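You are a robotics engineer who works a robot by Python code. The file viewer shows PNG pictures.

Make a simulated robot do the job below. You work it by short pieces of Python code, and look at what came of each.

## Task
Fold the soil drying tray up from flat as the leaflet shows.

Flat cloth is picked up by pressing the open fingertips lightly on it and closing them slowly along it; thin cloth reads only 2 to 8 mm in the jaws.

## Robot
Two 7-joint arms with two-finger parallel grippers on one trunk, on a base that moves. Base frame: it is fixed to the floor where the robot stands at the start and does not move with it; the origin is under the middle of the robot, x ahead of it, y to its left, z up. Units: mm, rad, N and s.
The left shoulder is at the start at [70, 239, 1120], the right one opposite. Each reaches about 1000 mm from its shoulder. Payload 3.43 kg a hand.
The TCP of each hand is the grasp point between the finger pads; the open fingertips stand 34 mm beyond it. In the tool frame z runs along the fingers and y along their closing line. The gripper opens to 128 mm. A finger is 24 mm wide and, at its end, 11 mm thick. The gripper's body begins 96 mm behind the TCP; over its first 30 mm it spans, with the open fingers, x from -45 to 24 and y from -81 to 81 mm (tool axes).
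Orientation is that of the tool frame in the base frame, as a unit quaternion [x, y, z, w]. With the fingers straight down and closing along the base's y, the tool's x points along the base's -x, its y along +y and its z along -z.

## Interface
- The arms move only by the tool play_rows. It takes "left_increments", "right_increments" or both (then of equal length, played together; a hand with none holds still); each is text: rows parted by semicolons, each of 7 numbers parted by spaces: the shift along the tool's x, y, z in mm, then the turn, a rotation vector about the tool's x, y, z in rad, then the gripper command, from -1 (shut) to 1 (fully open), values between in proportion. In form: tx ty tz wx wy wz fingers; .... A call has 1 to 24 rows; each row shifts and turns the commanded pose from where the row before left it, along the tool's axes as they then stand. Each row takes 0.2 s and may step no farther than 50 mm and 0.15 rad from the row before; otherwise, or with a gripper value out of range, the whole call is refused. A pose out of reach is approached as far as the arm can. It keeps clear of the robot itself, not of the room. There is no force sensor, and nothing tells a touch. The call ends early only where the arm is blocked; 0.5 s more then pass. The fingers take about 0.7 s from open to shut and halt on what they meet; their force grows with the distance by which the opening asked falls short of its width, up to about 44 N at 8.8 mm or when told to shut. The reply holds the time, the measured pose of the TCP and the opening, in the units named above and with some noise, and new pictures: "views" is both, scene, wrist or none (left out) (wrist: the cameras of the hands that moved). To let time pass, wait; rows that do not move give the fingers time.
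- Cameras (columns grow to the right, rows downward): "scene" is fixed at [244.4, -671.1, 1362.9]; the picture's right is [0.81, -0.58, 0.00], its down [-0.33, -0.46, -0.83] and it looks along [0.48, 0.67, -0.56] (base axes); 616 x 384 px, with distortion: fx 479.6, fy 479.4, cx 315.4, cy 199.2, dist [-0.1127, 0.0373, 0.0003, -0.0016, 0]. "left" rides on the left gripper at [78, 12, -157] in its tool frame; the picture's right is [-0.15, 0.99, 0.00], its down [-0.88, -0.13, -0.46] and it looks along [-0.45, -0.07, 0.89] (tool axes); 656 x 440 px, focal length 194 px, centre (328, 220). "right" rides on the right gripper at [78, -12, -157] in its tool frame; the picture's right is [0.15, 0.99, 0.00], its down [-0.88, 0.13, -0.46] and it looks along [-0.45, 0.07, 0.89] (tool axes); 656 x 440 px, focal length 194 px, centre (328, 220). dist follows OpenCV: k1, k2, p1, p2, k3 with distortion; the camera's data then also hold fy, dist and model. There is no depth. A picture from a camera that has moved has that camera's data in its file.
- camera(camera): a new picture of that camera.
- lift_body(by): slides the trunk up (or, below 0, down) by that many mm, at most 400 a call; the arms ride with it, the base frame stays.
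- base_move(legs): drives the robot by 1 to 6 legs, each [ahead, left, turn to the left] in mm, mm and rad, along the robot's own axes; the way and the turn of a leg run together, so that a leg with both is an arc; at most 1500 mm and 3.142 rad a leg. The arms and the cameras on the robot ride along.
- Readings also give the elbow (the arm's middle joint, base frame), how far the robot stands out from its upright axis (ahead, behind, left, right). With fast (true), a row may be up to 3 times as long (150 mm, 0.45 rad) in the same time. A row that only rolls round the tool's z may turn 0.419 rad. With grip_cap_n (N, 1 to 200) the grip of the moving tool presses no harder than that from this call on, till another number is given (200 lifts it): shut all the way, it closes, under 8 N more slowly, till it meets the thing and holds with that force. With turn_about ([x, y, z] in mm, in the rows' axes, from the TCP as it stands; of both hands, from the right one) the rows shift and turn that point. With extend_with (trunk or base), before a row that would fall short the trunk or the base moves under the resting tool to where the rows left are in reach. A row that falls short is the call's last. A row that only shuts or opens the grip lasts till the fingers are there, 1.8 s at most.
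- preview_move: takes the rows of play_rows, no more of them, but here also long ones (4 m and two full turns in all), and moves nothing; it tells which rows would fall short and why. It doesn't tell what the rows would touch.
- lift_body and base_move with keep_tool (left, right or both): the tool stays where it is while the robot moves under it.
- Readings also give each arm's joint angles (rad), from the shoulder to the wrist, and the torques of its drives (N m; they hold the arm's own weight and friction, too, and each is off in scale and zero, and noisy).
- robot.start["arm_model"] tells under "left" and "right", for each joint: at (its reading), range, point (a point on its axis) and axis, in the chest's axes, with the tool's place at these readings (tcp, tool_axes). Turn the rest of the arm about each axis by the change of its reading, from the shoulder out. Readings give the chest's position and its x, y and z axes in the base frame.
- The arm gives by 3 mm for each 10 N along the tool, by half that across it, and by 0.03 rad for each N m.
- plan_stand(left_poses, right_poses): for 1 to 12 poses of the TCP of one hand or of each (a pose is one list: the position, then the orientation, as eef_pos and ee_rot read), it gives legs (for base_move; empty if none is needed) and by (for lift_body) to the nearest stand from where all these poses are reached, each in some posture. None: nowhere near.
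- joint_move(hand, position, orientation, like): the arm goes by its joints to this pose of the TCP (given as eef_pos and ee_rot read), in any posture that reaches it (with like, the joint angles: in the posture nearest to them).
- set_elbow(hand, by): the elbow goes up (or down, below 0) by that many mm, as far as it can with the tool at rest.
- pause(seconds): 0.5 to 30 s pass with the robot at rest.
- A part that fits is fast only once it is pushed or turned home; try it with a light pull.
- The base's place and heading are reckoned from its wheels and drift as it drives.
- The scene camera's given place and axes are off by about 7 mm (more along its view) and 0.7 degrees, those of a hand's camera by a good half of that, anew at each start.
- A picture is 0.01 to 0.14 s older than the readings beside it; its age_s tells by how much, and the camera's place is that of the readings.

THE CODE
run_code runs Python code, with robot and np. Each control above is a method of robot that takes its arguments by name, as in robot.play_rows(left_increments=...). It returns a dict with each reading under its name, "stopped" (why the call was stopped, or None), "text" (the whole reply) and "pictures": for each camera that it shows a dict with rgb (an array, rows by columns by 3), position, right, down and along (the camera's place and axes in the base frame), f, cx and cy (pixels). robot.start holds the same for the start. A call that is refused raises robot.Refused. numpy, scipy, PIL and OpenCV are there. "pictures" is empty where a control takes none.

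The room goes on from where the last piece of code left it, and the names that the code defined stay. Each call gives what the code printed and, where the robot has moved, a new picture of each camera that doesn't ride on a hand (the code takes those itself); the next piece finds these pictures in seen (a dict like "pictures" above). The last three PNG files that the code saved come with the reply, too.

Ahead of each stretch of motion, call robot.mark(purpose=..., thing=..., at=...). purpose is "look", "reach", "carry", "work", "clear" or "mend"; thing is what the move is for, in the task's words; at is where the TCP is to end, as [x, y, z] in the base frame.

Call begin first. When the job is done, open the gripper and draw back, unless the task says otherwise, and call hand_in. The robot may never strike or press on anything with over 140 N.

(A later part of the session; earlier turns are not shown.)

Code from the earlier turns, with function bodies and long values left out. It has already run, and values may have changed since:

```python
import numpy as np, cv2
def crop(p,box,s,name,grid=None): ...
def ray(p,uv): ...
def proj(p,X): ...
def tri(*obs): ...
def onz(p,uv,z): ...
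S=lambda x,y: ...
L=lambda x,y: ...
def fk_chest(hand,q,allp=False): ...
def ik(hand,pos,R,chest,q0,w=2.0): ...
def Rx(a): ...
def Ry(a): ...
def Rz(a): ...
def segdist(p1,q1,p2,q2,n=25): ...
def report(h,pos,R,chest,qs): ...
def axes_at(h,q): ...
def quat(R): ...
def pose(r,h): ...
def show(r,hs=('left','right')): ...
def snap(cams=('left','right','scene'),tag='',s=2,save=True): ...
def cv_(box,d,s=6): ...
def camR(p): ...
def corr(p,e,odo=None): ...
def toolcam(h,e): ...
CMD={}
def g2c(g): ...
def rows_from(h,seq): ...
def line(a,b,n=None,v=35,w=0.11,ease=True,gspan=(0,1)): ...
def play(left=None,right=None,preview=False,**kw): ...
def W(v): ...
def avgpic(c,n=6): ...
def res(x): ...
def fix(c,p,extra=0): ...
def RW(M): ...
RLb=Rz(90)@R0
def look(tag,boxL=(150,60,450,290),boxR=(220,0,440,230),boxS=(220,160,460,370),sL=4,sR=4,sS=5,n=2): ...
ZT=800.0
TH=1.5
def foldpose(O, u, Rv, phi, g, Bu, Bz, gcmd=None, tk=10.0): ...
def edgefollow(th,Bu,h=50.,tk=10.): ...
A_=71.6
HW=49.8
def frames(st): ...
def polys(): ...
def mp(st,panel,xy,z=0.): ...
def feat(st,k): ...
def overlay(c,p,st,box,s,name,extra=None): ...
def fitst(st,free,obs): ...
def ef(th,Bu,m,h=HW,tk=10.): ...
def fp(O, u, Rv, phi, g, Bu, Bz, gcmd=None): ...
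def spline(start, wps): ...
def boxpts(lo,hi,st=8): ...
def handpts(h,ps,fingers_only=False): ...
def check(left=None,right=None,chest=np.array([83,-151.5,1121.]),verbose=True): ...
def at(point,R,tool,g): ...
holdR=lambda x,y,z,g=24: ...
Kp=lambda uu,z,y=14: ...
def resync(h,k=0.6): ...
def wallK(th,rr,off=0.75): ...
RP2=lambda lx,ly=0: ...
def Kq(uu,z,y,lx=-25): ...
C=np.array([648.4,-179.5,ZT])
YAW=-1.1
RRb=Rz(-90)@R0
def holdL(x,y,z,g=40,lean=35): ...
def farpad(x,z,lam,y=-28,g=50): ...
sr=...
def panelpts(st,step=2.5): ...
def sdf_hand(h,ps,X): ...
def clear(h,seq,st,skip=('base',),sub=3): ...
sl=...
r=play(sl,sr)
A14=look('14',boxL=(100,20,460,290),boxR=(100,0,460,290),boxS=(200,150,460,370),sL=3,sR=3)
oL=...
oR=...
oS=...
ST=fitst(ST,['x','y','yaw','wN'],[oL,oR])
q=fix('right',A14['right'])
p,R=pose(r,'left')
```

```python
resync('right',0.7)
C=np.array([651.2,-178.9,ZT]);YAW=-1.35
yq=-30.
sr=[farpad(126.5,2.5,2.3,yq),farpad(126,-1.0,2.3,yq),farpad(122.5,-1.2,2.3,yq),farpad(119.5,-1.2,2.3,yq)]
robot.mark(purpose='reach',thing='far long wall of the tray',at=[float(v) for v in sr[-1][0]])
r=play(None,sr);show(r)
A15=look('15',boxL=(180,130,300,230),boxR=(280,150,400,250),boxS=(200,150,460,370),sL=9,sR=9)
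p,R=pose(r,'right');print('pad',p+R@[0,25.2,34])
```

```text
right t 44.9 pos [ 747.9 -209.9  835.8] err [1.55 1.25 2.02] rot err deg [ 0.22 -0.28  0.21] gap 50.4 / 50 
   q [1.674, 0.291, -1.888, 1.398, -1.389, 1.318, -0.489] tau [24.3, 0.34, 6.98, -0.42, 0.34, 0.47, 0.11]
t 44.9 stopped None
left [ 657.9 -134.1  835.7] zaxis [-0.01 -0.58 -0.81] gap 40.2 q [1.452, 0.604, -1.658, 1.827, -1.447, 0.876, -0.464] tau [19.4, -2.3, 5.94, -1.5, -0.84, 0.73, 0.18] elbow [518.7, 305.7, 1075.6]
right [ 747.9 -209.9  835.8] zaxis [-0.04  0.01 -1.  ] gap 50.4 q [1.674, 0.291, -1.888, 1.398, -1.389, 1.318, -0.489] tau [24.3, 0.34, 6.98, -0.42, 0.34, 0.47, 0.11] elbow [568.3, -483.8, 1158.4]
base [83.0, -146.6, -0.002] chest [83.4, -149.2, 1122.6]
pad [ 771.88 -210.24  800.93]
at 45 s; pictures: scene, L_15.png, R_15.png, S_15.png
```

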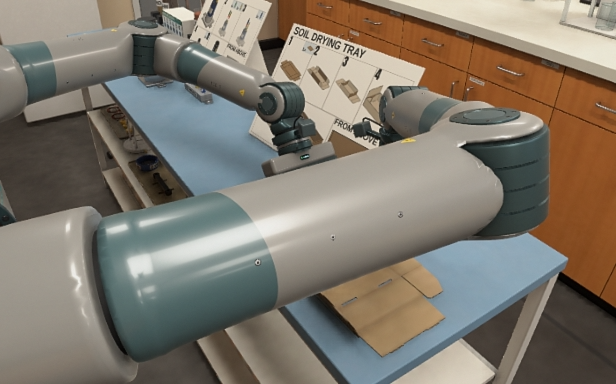

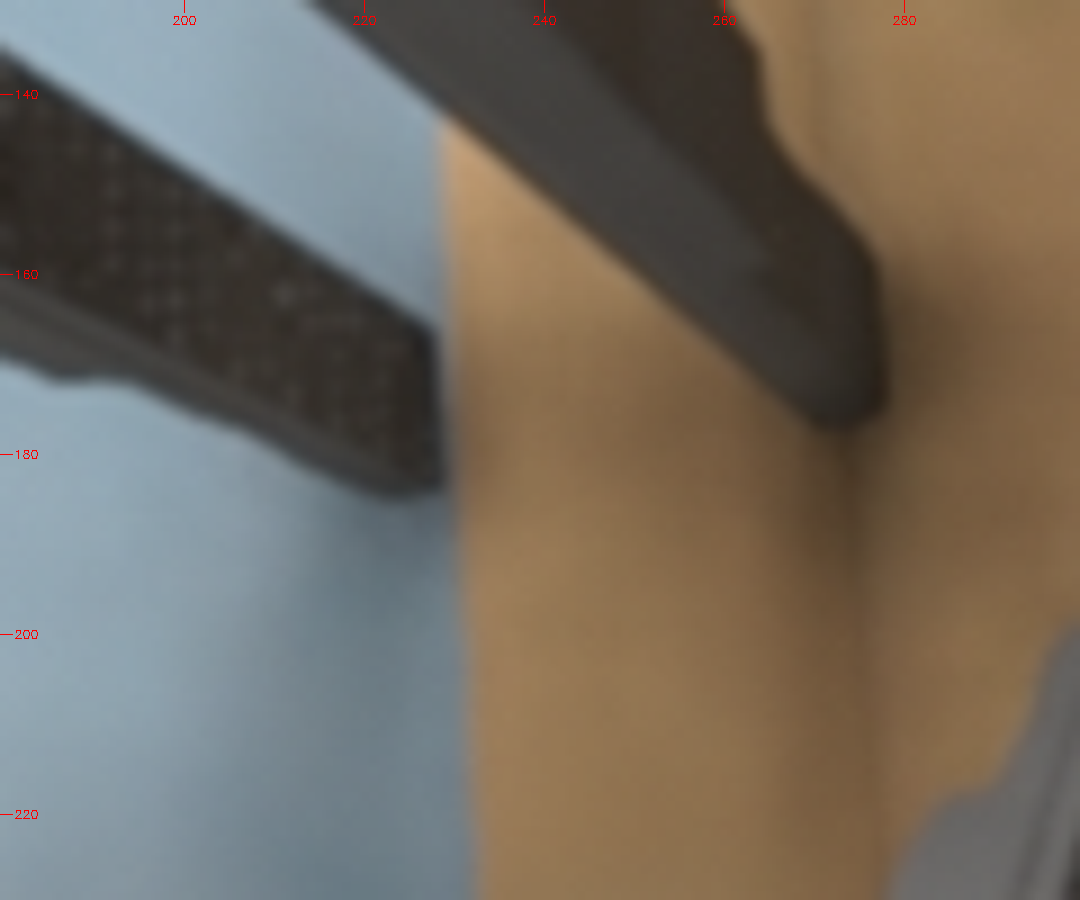

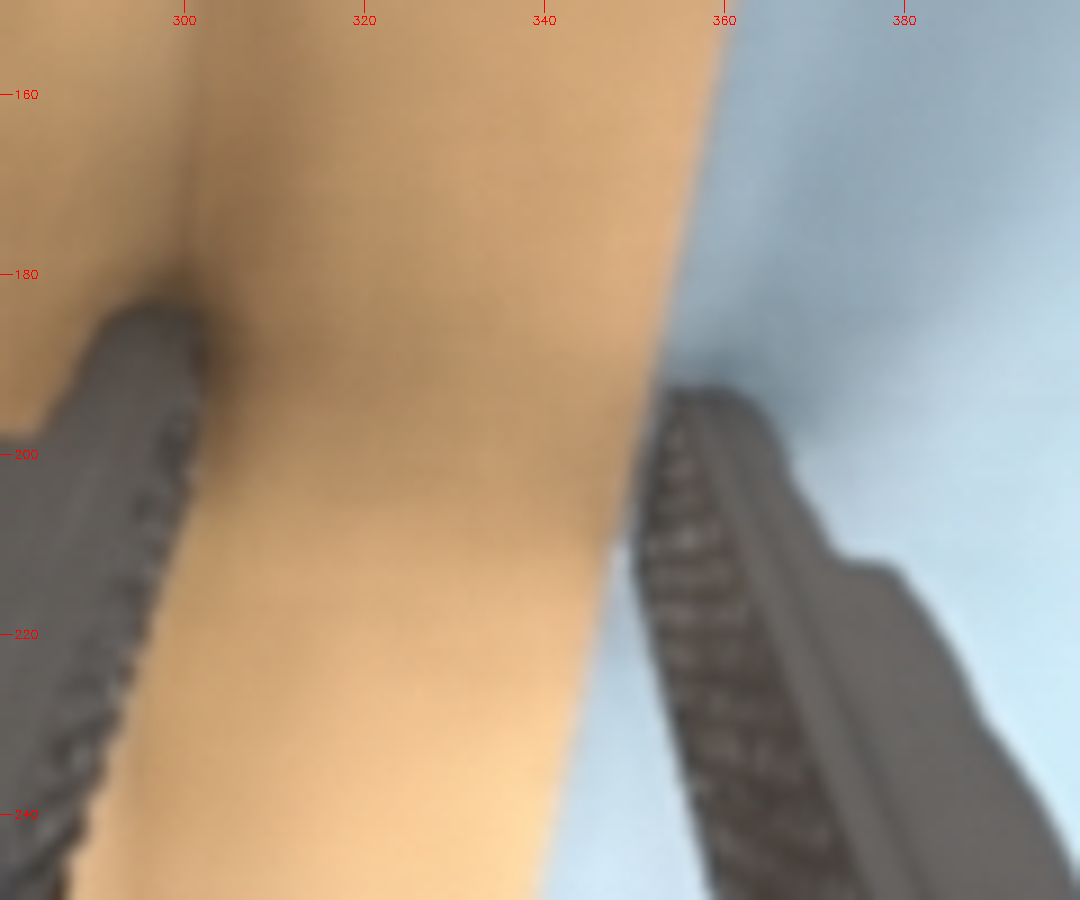

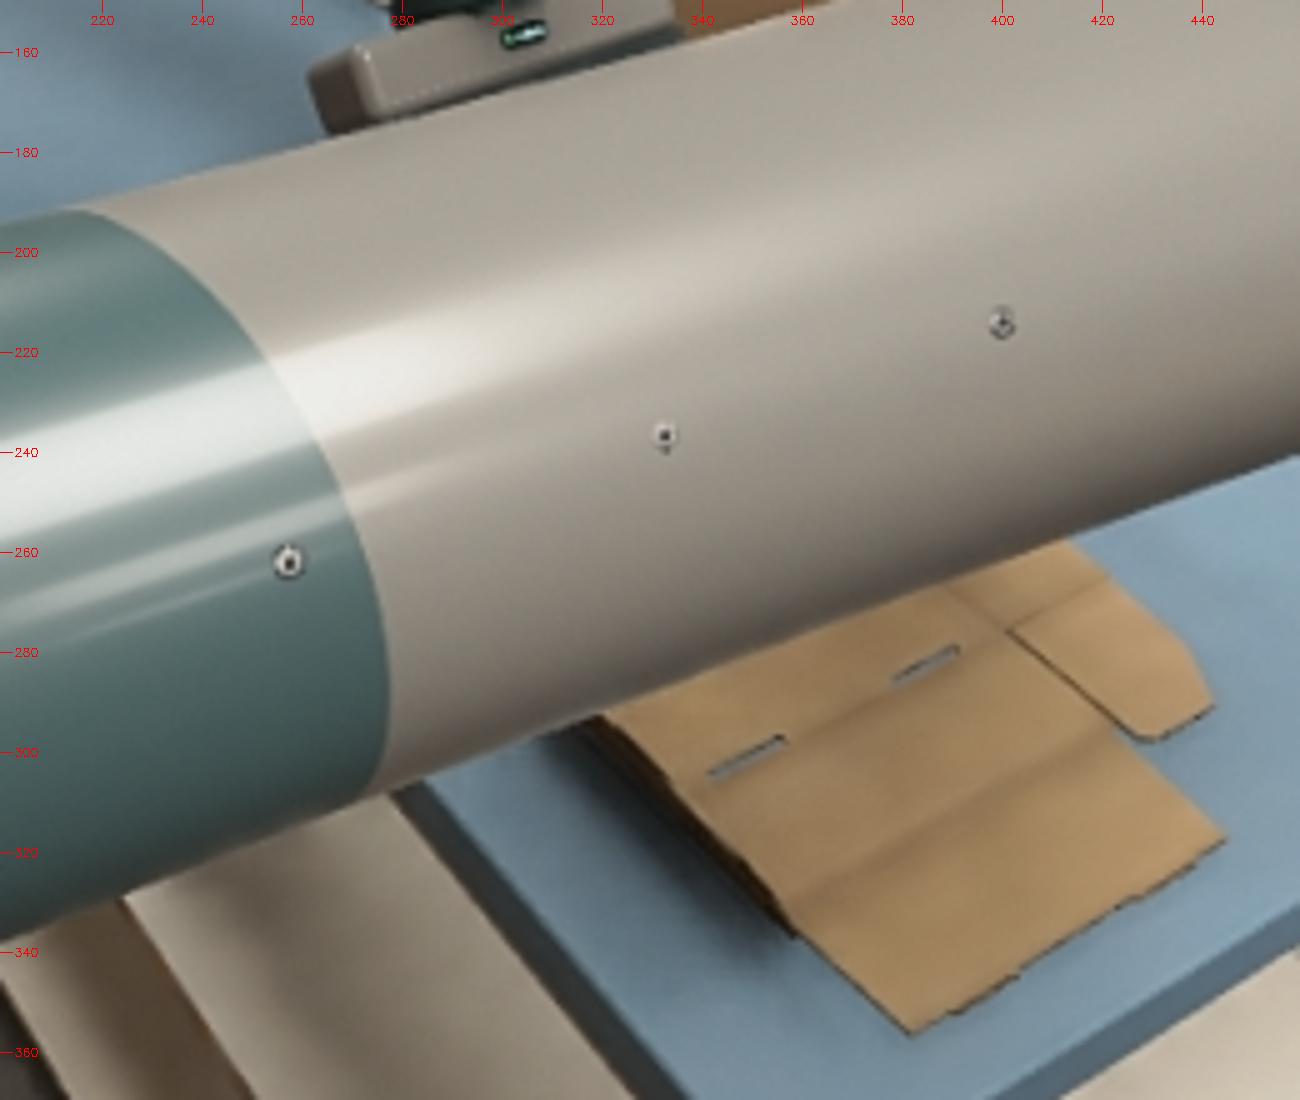

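```python
xc=69.7
sr=[farpad(117.3,-1.2,2.3,yq),farpad(115.7,-0.9,2.3,yq)]
for th,s_,lam in [(2.5,4.3,4),(8,4.8,10),(16,5.5,17),(25,6,24),(33,6.5,28)]:
    t=np.radians(th);sr.append(farpad(xc+(HW-s_)*np.cos(t),0.2+(HW-s_)*np.sin(t),lam,yq))
robot.mark(purpose='work',thing='far long wall of the tray',at=[float(v) for v in sr[-1][0]])
r=play(None,sr);show(r)
A16=look('16',boxL=(100,20,460,290),boxR=(100,0,460,290),boxS=(200,150,460,370),sL=3,sR=3)
```

```text
right t 47.0 pos [ 752.3 -211.3  865.2] err [ 1.93 -0.05 -0.34] rot err deg [ 0.16 -0.01 -0.03] gap 50.5 / 50 
   q [1.588, 0.096, -1.813, 0.791, -1.07, 1.784, -0.86] tau [27.65, -0.26, 5.29, -1.44, 0.22, 0.62, 0.1]
t 47.0 stopped None
left [ 657.5 -134.   835.7] zaxis [-0.01 -0.58 -0.81] gap 40.2 q [1.452, 0.604, -1.656, 1.827, -1.445, 0.878, -0.466] tau [19.65, -2.08, 6.35, -1.73, -0.96, 0.71, 0.25] elbow [518.7, 305.7, 1075.6]
right [ 752.3 -211.3  865.2] zaxis [-0.47  0.01 -0.88] gap 50.5 q [1.588, 0.096, -1.813, 0.791, -1.07, 1.784, -0.86] tau [27.65, -0.26, 5.29, -1.44, 0.22, 0.62, 0.1] elbow [579.3, -399.2, 1124.6]
base [82.9, -146.6, -0.002] chest [83.5, -149.0, 1122.6]
at 47 s; pictures: scene, L_16.png, R_16.png, S_16.png
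```

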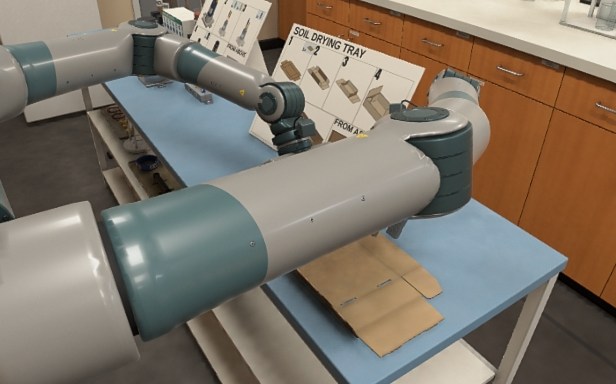

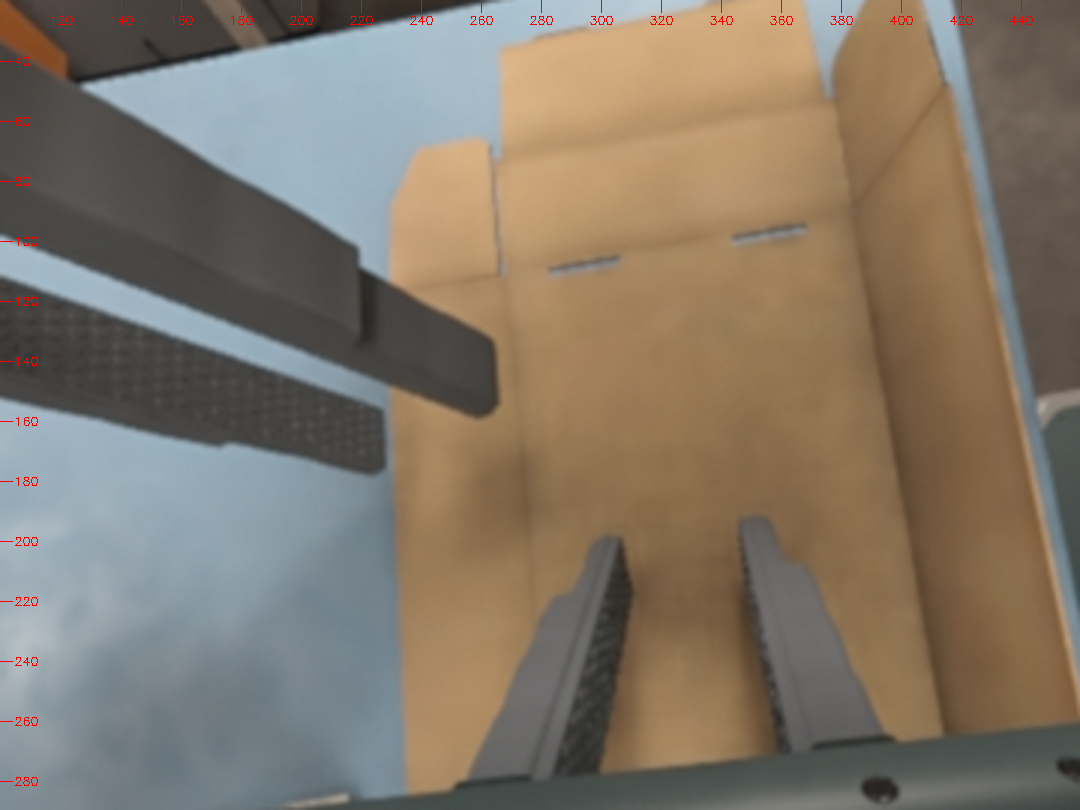

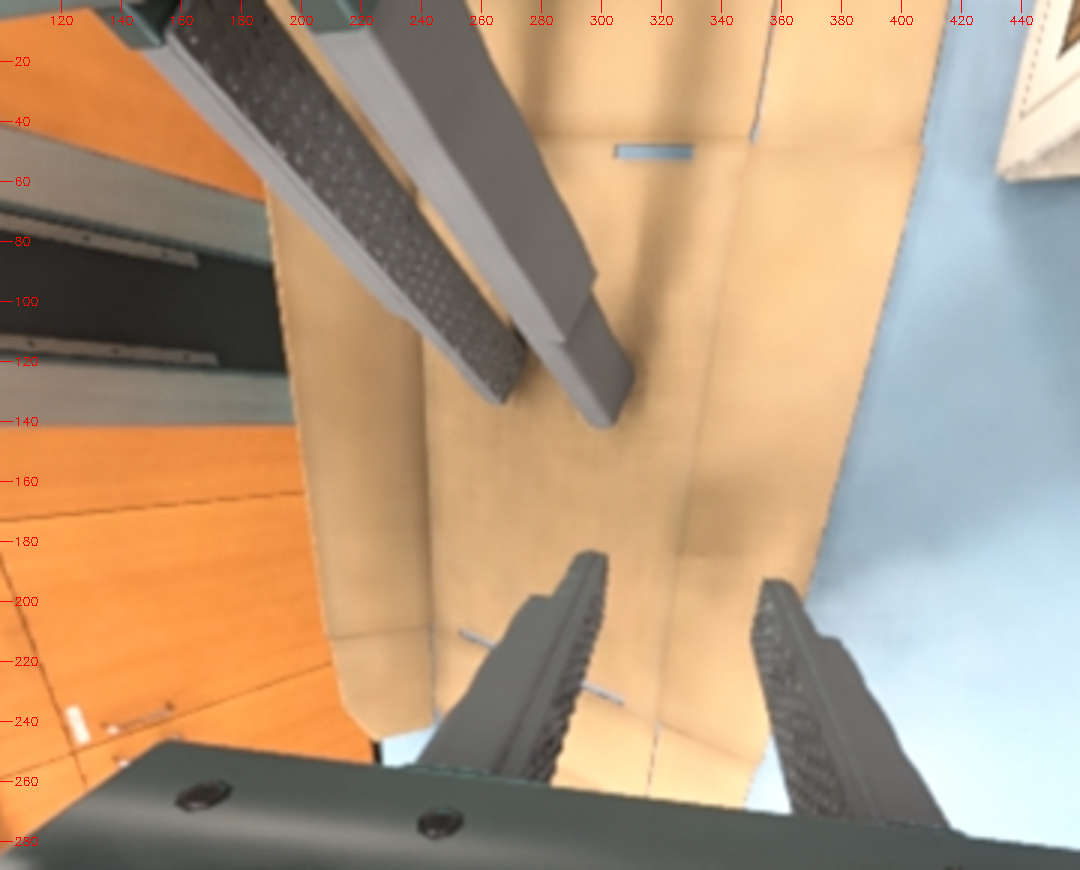

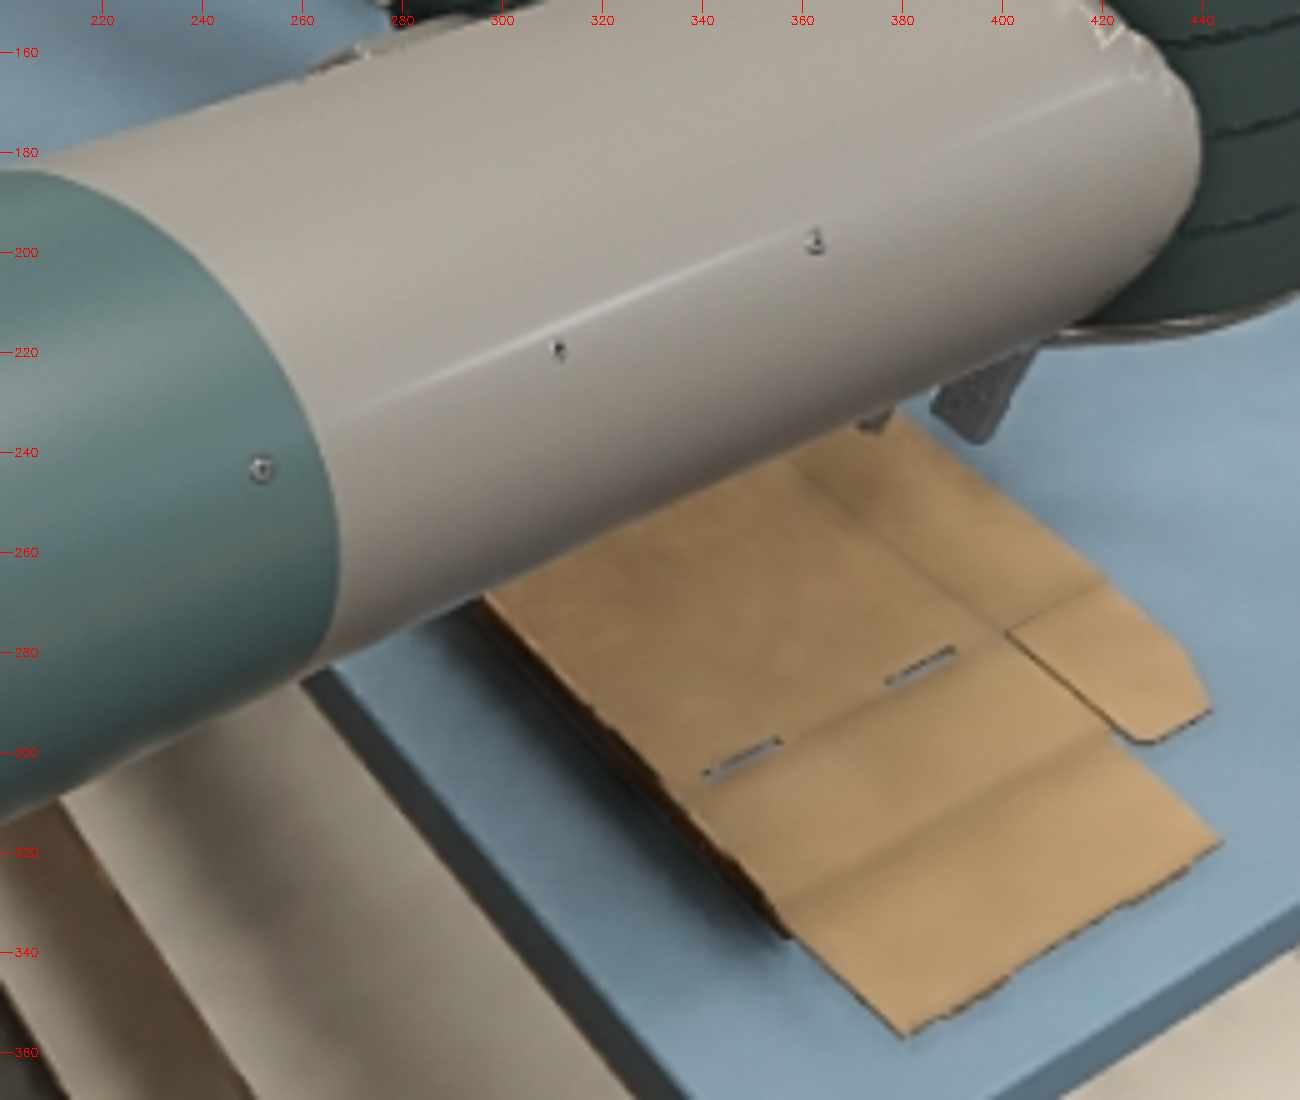

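```python
oL=('left',A16['left'],cv_((100,20),dict(wRN=(949,85),sRF=(585,265),sRN=(769,234),bRF=(501,275),bRN=(853,210),iRF=(499,49),eRF=(418,147)),3))
ST=fitst(ST,['x','y','yaw','wN'],[oL])
C=np.array([ST['x']-0.3,ST['y']-0.5,ZT]);YAW=ST['yaw'];ST.update(x=C[0],y=C[1])
def pinch(h,th,s,y,lean,g,psi=0,piv=170,dz=0):
    # hand h on the near wall at angle th; lowest tip corner s mm from the crease; tray pitched by psi (right end up when >0) about y=piv
    Rb=Rx(-lean)@RLb if h=='left' else Rx(lean)@RRb
    R=Ry(-(90-th))@Rb;pt=np.array([-A_,y,TH/2])+Ry(-(90-th))@np.array([0,0,s])
    Q=Rx(-psi);pv=np.array([0,piv,0.]);pt=pv+Q@(pt-pv)+[0,0,dz]
    return at(W(pt),RW(Q@R),(-12,0,34),g)
def farK(x,z,lam,y=-30,g=0):return at(W([x,y,z]),RW(Ry(lam)@RRb),(0,-10.5,34),g)
yh=22
sl=spline(CMD['left'],[(3,at(W([-14,32,45]),RW(Ry(-4)@Rx(-31)@RLb),(-12,0,34),37)),(5,at(W([-50,27,68]),RW(Ry(-12)@Rx(-26)@RLb),(-12,0,34),34)),(8,pinch('left',68,66,yh,20,30)),(11,pinch('left',68,13,yh,20,24))])
sr=spline(CMD['right'],[(4,farK(130,26,23,g=20)),(7,farK(134,12,20))])
check(sl,sr);clear('left',sl,ST,skip=());clear('right',sr,ST)
```

```text
{'x': 648.7, 'y': -178.6, 'yaw': -1.7, 'wN': 67.3, 'eRN': 0.0, 'eLN': 0.0} rms px 0.56 max 1.3
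1 gap hands 54 | L [ 652. -137.  844.] zmin 8.9 step 15 0.023 | R [ 761. -212.  863.] zmin 18.5 step 11 0.016
2 gap hands 72 | L [ 644. -138.  863.] zmin 27.1 step 21 0.034 | R [ 778. -213.  860.] zmin 17.4 step 17 0.023
3 gap hands 84 | L [ 633. -139.  880.] zmin 42.9 step 20 0.043 | R [ 793. -213.  857.] zmin 15.7 step 16 0.025
4 gap hands 105 | L [ 614. -143.  895.] zmin 55.9 step 24 0.075 | R [ 800. -214.  853.] zmin 13.7 step 8 0.022
5 gap hands 131 | L [ 592. -146.  903.] zmin 62.2 step 24 0.089 | R [ 802. -214.  849.] zmin 10.4 step 5 0.021
6 gap hands 158 | L [ 570. -149.  902.] zmin 59.9 step 22 0.086 | R [ 803. -214.  843.] zmin 6.6 step 5 0.02
7 gap hands 183 | L [ 549. -152.  899.] zmin 56.3 step 21 0.081 | R [ 803. -214.  840.] zmin 4.6 step 3 0.012
8 gap hands 194 | L [ 539. -154.  895.] zmin 52.2 step 10 0.036 | R [ 803. -214.  840.] zmin 4.6 step 0 0.0
9 gap hands 186 | L [ 544. -154.  882.] zmin 39.0 step 14 0.0 | R [ 803. -214.  840.] zmin 4.6 step 0 0.0
10 gap hands 173 | L [ 553. -154.  860.] zmin 17.8 step 23 0.0 | R [ 803. -214.  840.] zmin 4.6 step 0 0.0
11 gap hands 166 | L [ 559. -154.  846.] zmin 4.2 step 15 0.0 | R [ 803. -214.  840.] zmin 4.6 step 0 0.0
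left 1:-0base 2:14base 3:32base 4:33wN 5:21wN 6:14wN 7:15wN 8:19wN 9:14wN 10:13wN 11:11wN
right 1:18wF 2:20wF 3:25wF 4:27wF 5:23wF 6:18wF 7:17wF
at 47 s; pictures: none, as the robot has not moved
```

```python
sl+= [pinch('left',68,12,yh,20,0),pinch('left',68,12,yh,20,0)]
robot.mark(purpose='mend',thing='near long wall of the tray',at=[float(v) for v in sl[-1][0]])
r=play(sl,sr)
A17=look('17',boxL=(100,20,460,290),boxR=(100,0,460,290),boxS=(200,150,460,370),sL=3,sR=3)
```

```text
left t 51.2 pos [ 559.6 -151.3  844.5] err [ 0.11  2.87 -0.8 ] rot err deg [-0.1   0.03  0.05] gap 0.6 / 0 
   q [1.609, 0.463, -1.834, 2.344, -2.22, 1.169, 0.375] tau [21.95, -3.51, 9.3, 0.29, -0.08, -0.19, 0.24]
right t 51.2 pos [ 803.2 -214.5  841.3] err [ 0.25 -0.83  0.94] rot err deg [0.13 0.11 0.09] gap 0.0 / 0.0 
   q [1.573, 0.012, -1.852, 0.578, -1.143, 1.712, -0.998] tau [28.83, 0.15, 3.77, -1.25, 0.17, 0.31, 0.06]
at 51 s; pictures: scene, L_17.png, R_17.png, S_17.png
```

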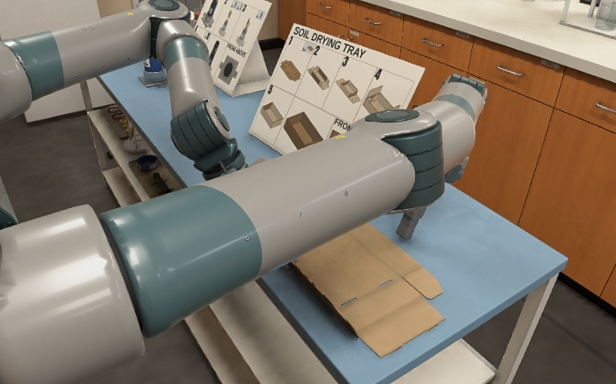

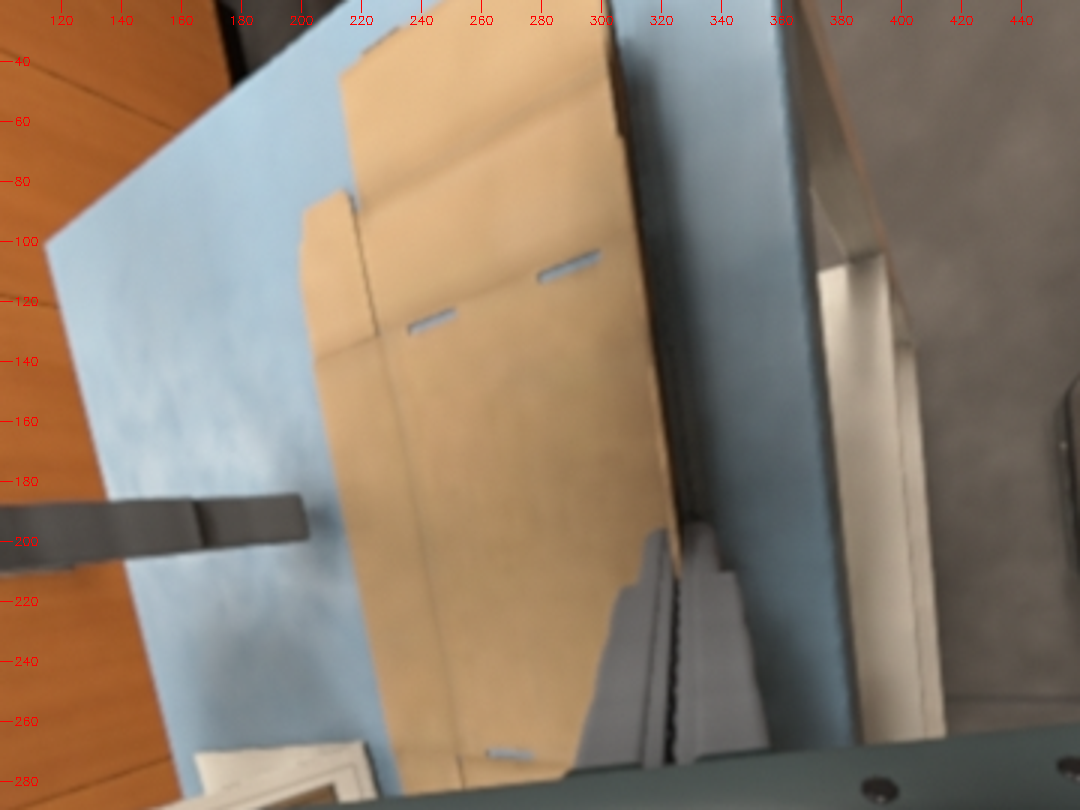

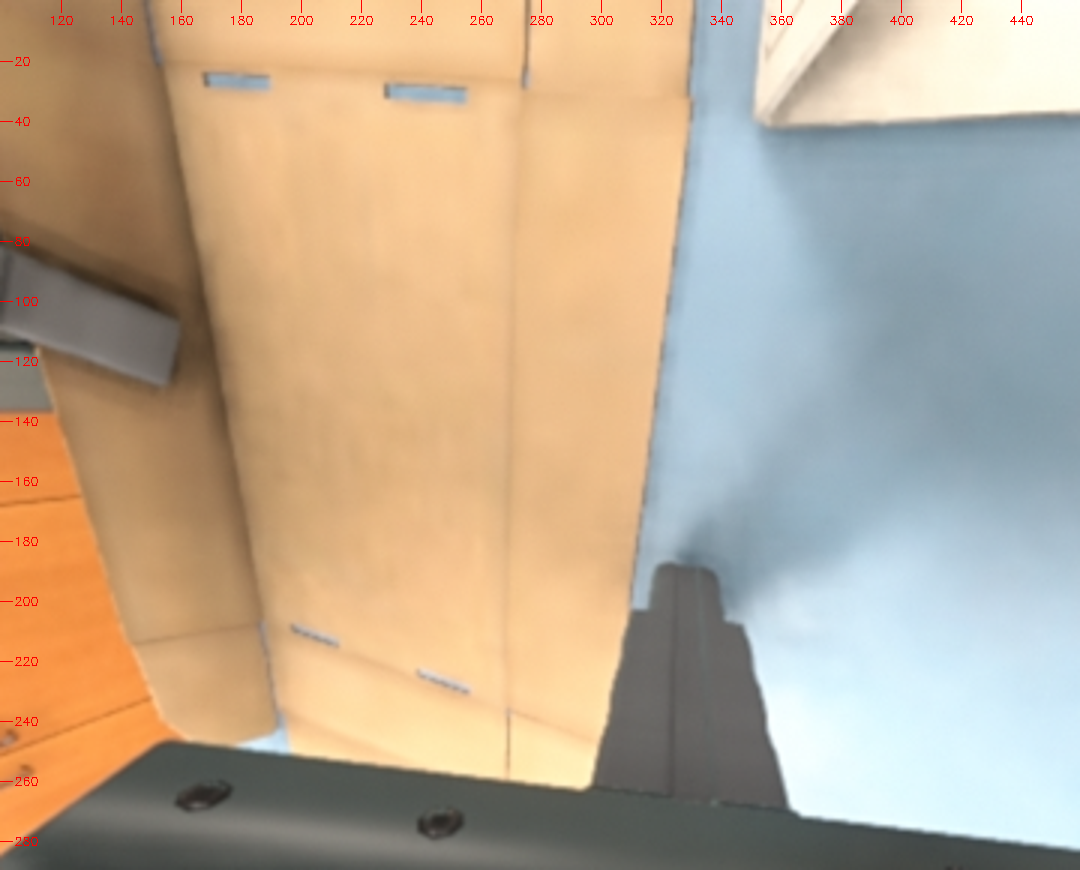

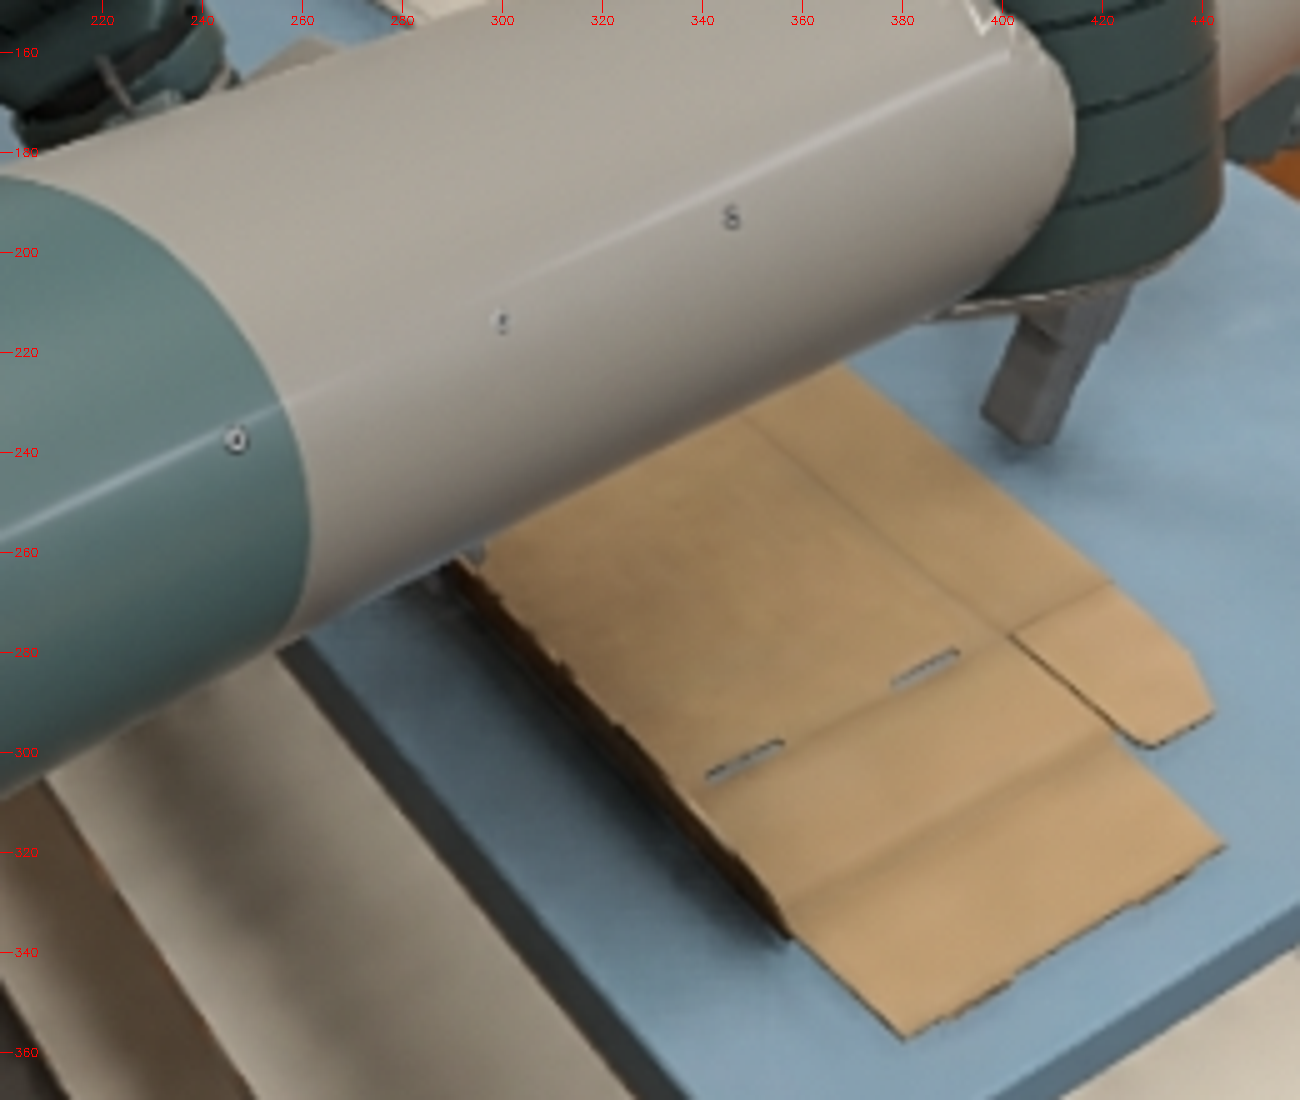

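```python
resync('left',0.8);resync('right',0.6)
yh=24.3
print(CMD['left'][0]-pinch('left',68,12,yh,20,0)[0])
sl=[pinch('left',68,11.4,yh,20,0,psi=p_) for p_ in (1.5,4.5,8,11,12.5)]
robot.mark(purpose='work',thing='soil drying tray',at=[float(v) for v in sl[-1][0]])
r=play(sl)
A18=look('18',boxL=(100,20,460,290),boxR=(100,0,460,290),boxS=(200,150,460,370),sL=3,sR=3)
```

```text
[ 0.02 -0.   -0.64]
left t 53.1 pos [ 560.2 -139.3  873.5] err [ 0.03 -0.55 -1.65] rot err deg [0.2  0.16 0.09] gap 0.6 / 0 
   q [1.56, 0.634, -1.761, 2.403, -2.274, 1.002, 0.351] tau [21.88, -3.9, 11.26, 0.16, -0.64, -0.6, 0.29]
at 53 s; pictures: scene, L_18.png, R_18.png, S_18.png
```

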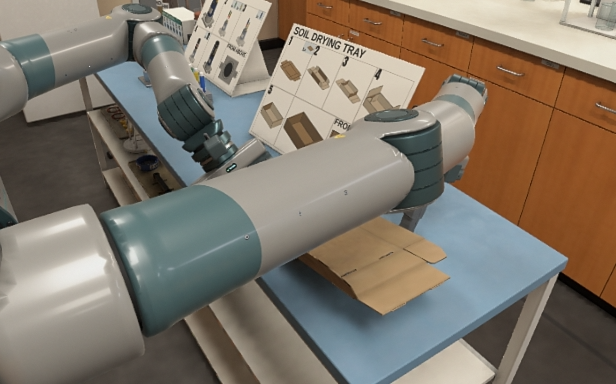

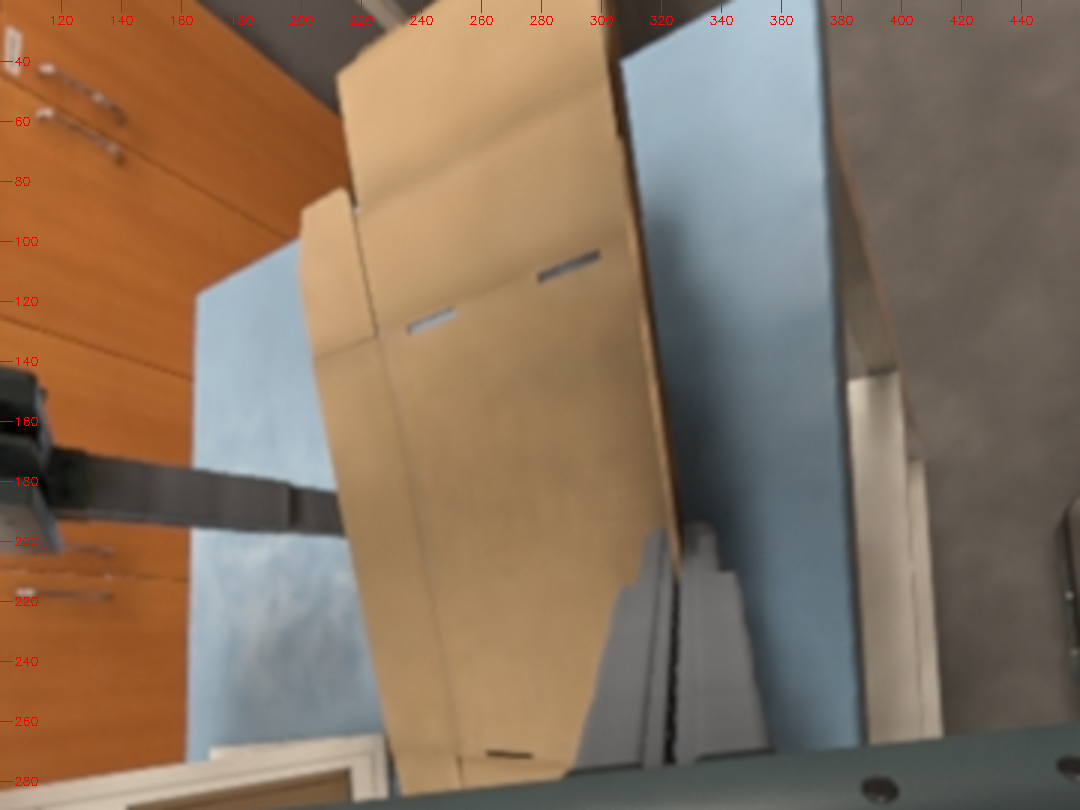

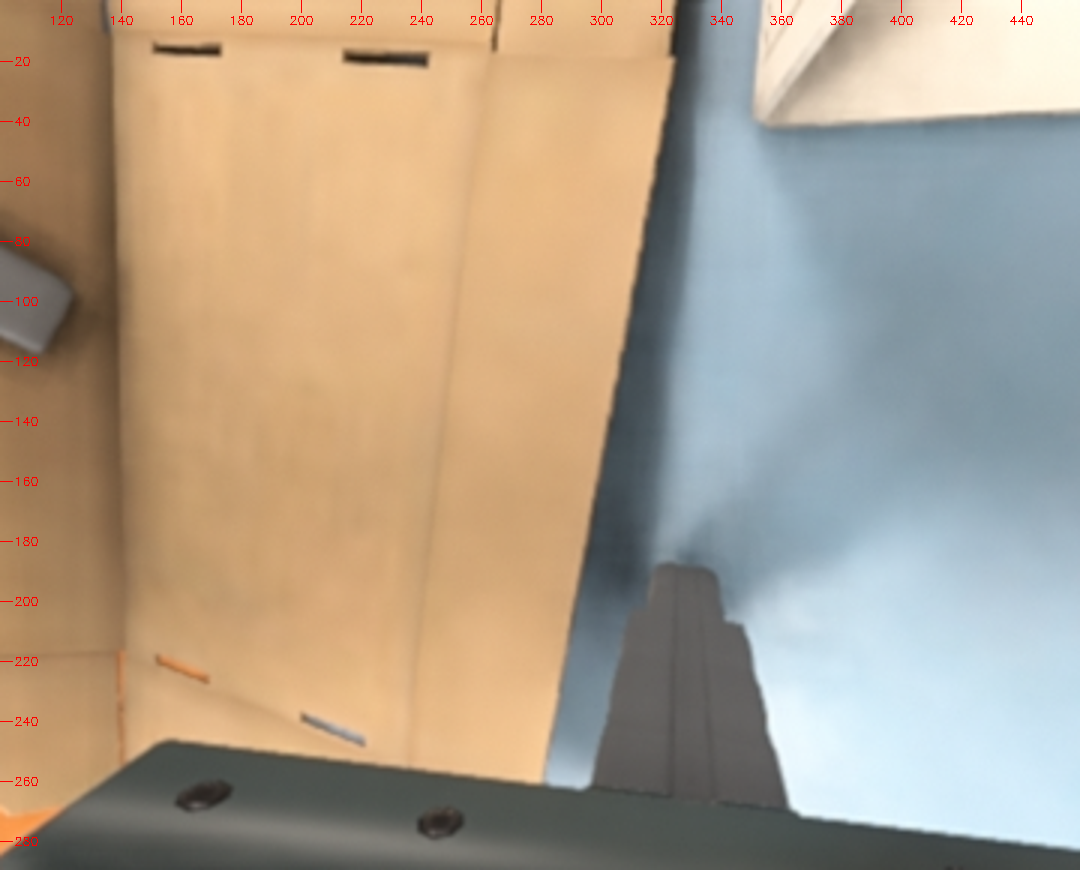

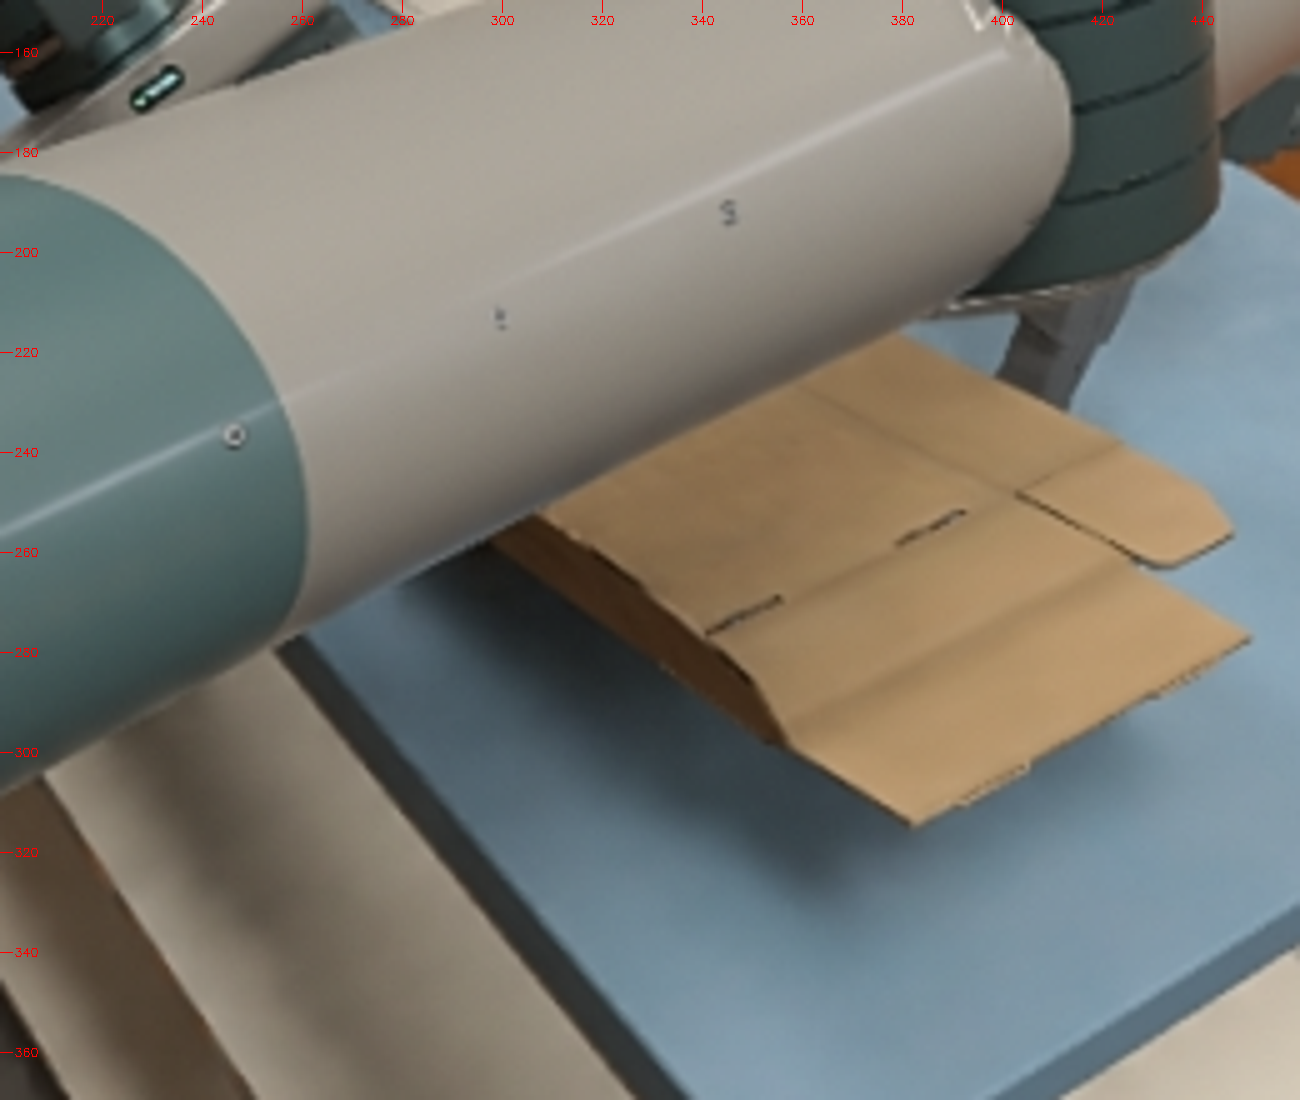

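```python
C=np.array([648.7,-179.1,ZT])
steps=[(10.8,68,126),(8.9,68,119),(7.8,69,116),(6,76,115),(4,83,113.6),(2,90,111.2),(0.6,96,108.6),(0,100,107.4)]
sl=[pinch('left',th,11.6,yh,20,0,psi=p_) for p_,th,k in steps]
sr=[farK(k,11.3,20) for p_,th,k in steps]
check(sl,sr)
robot.mark(purpose='work',thing='far long wall of the tray',at=[float(v) for v in sr[-1][0]])
r=play(sl,sr)
A19=look('19',boxL=(100,20,460,290),boxR=(100,0,460,290),boxS=(200,150,460,370),sL=3,sR=3)
```

```text
1 gap hands 171 | L [ 560. -141.  871.] zmin 34.6 step 4 0.03 | R [ 795. -213.  840.] zmin 3.9 step 8 0.001
2 gap hands 162 | L [ 560. -143.  867.] zmin 29.8 step 5 0.033 | R [ 788. -213.  840.] zmin 3.9 step 7 0.0
3 gap hands 155 | L [ 561. -144.  865.] zmin 27.3 step 3 0.026 | R [ 785. -213.  840.] zmin 3.9 step 3 0.0
4 gap hands 132 | L [ 566. -146.  862.] zmin 24.5 step 6 0.126 | R [ 784. -213.  840.] zmin 3.9 step 1 0.0
5 gap hands 109 | L [ 572. -148.  858.] zmin 21.1 step 7 0.127 | R [ 783. -213.  840.] zmin 3.9 step 1 0.0
6 gap hands 87 | L [ 578. -151.  853.] zmin 17.4 step 8 0.127 | R [ 780. -213.  840.] zmin 3.9 step 2 0.0
7 gap hands 71 | L [ 583. -152.  850.] zmin 12.7 step 6 0.108 | R [ 778. -213.  840.] zmin 3.9 step 3 0.0
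8 gap hands 62 | L [ 586. -153.  848.] zmin 10.3 step 4 0.071 | R [ 777. -213.  840.] zmin 3.9 step 1 0.0
left t 55.2 pos [ 582.4 -153.3  846.5] err [-3.72 -0.7  -1.18] rot err deg [-0.04  0.95 -0.25] gap 0.7 / 0 
   q [1.634, 0.452, -1.794, 1.902, -1.319, 1.058, -0.22] tau [28.71, -2.7, 13.27, -4.79, -1.92, -1.68, 0.07]
right t 55.2 pos [ 780.  -213.5  841.2] err [ 3.34 -0.64  1.54] rot err deg [-0.16 -0.46 -0.11] gap 0.0 / 0 
   q [1.599, 0.115, -1.847, 0.841, -1.143, 1.641, -0.848] tau [24.84, -2.82, 6.07, 1.45, 1.56, 2.12, 0.04]
at 55 s; pictures: scene, L_19.png, R_19.png, S_19.png
```

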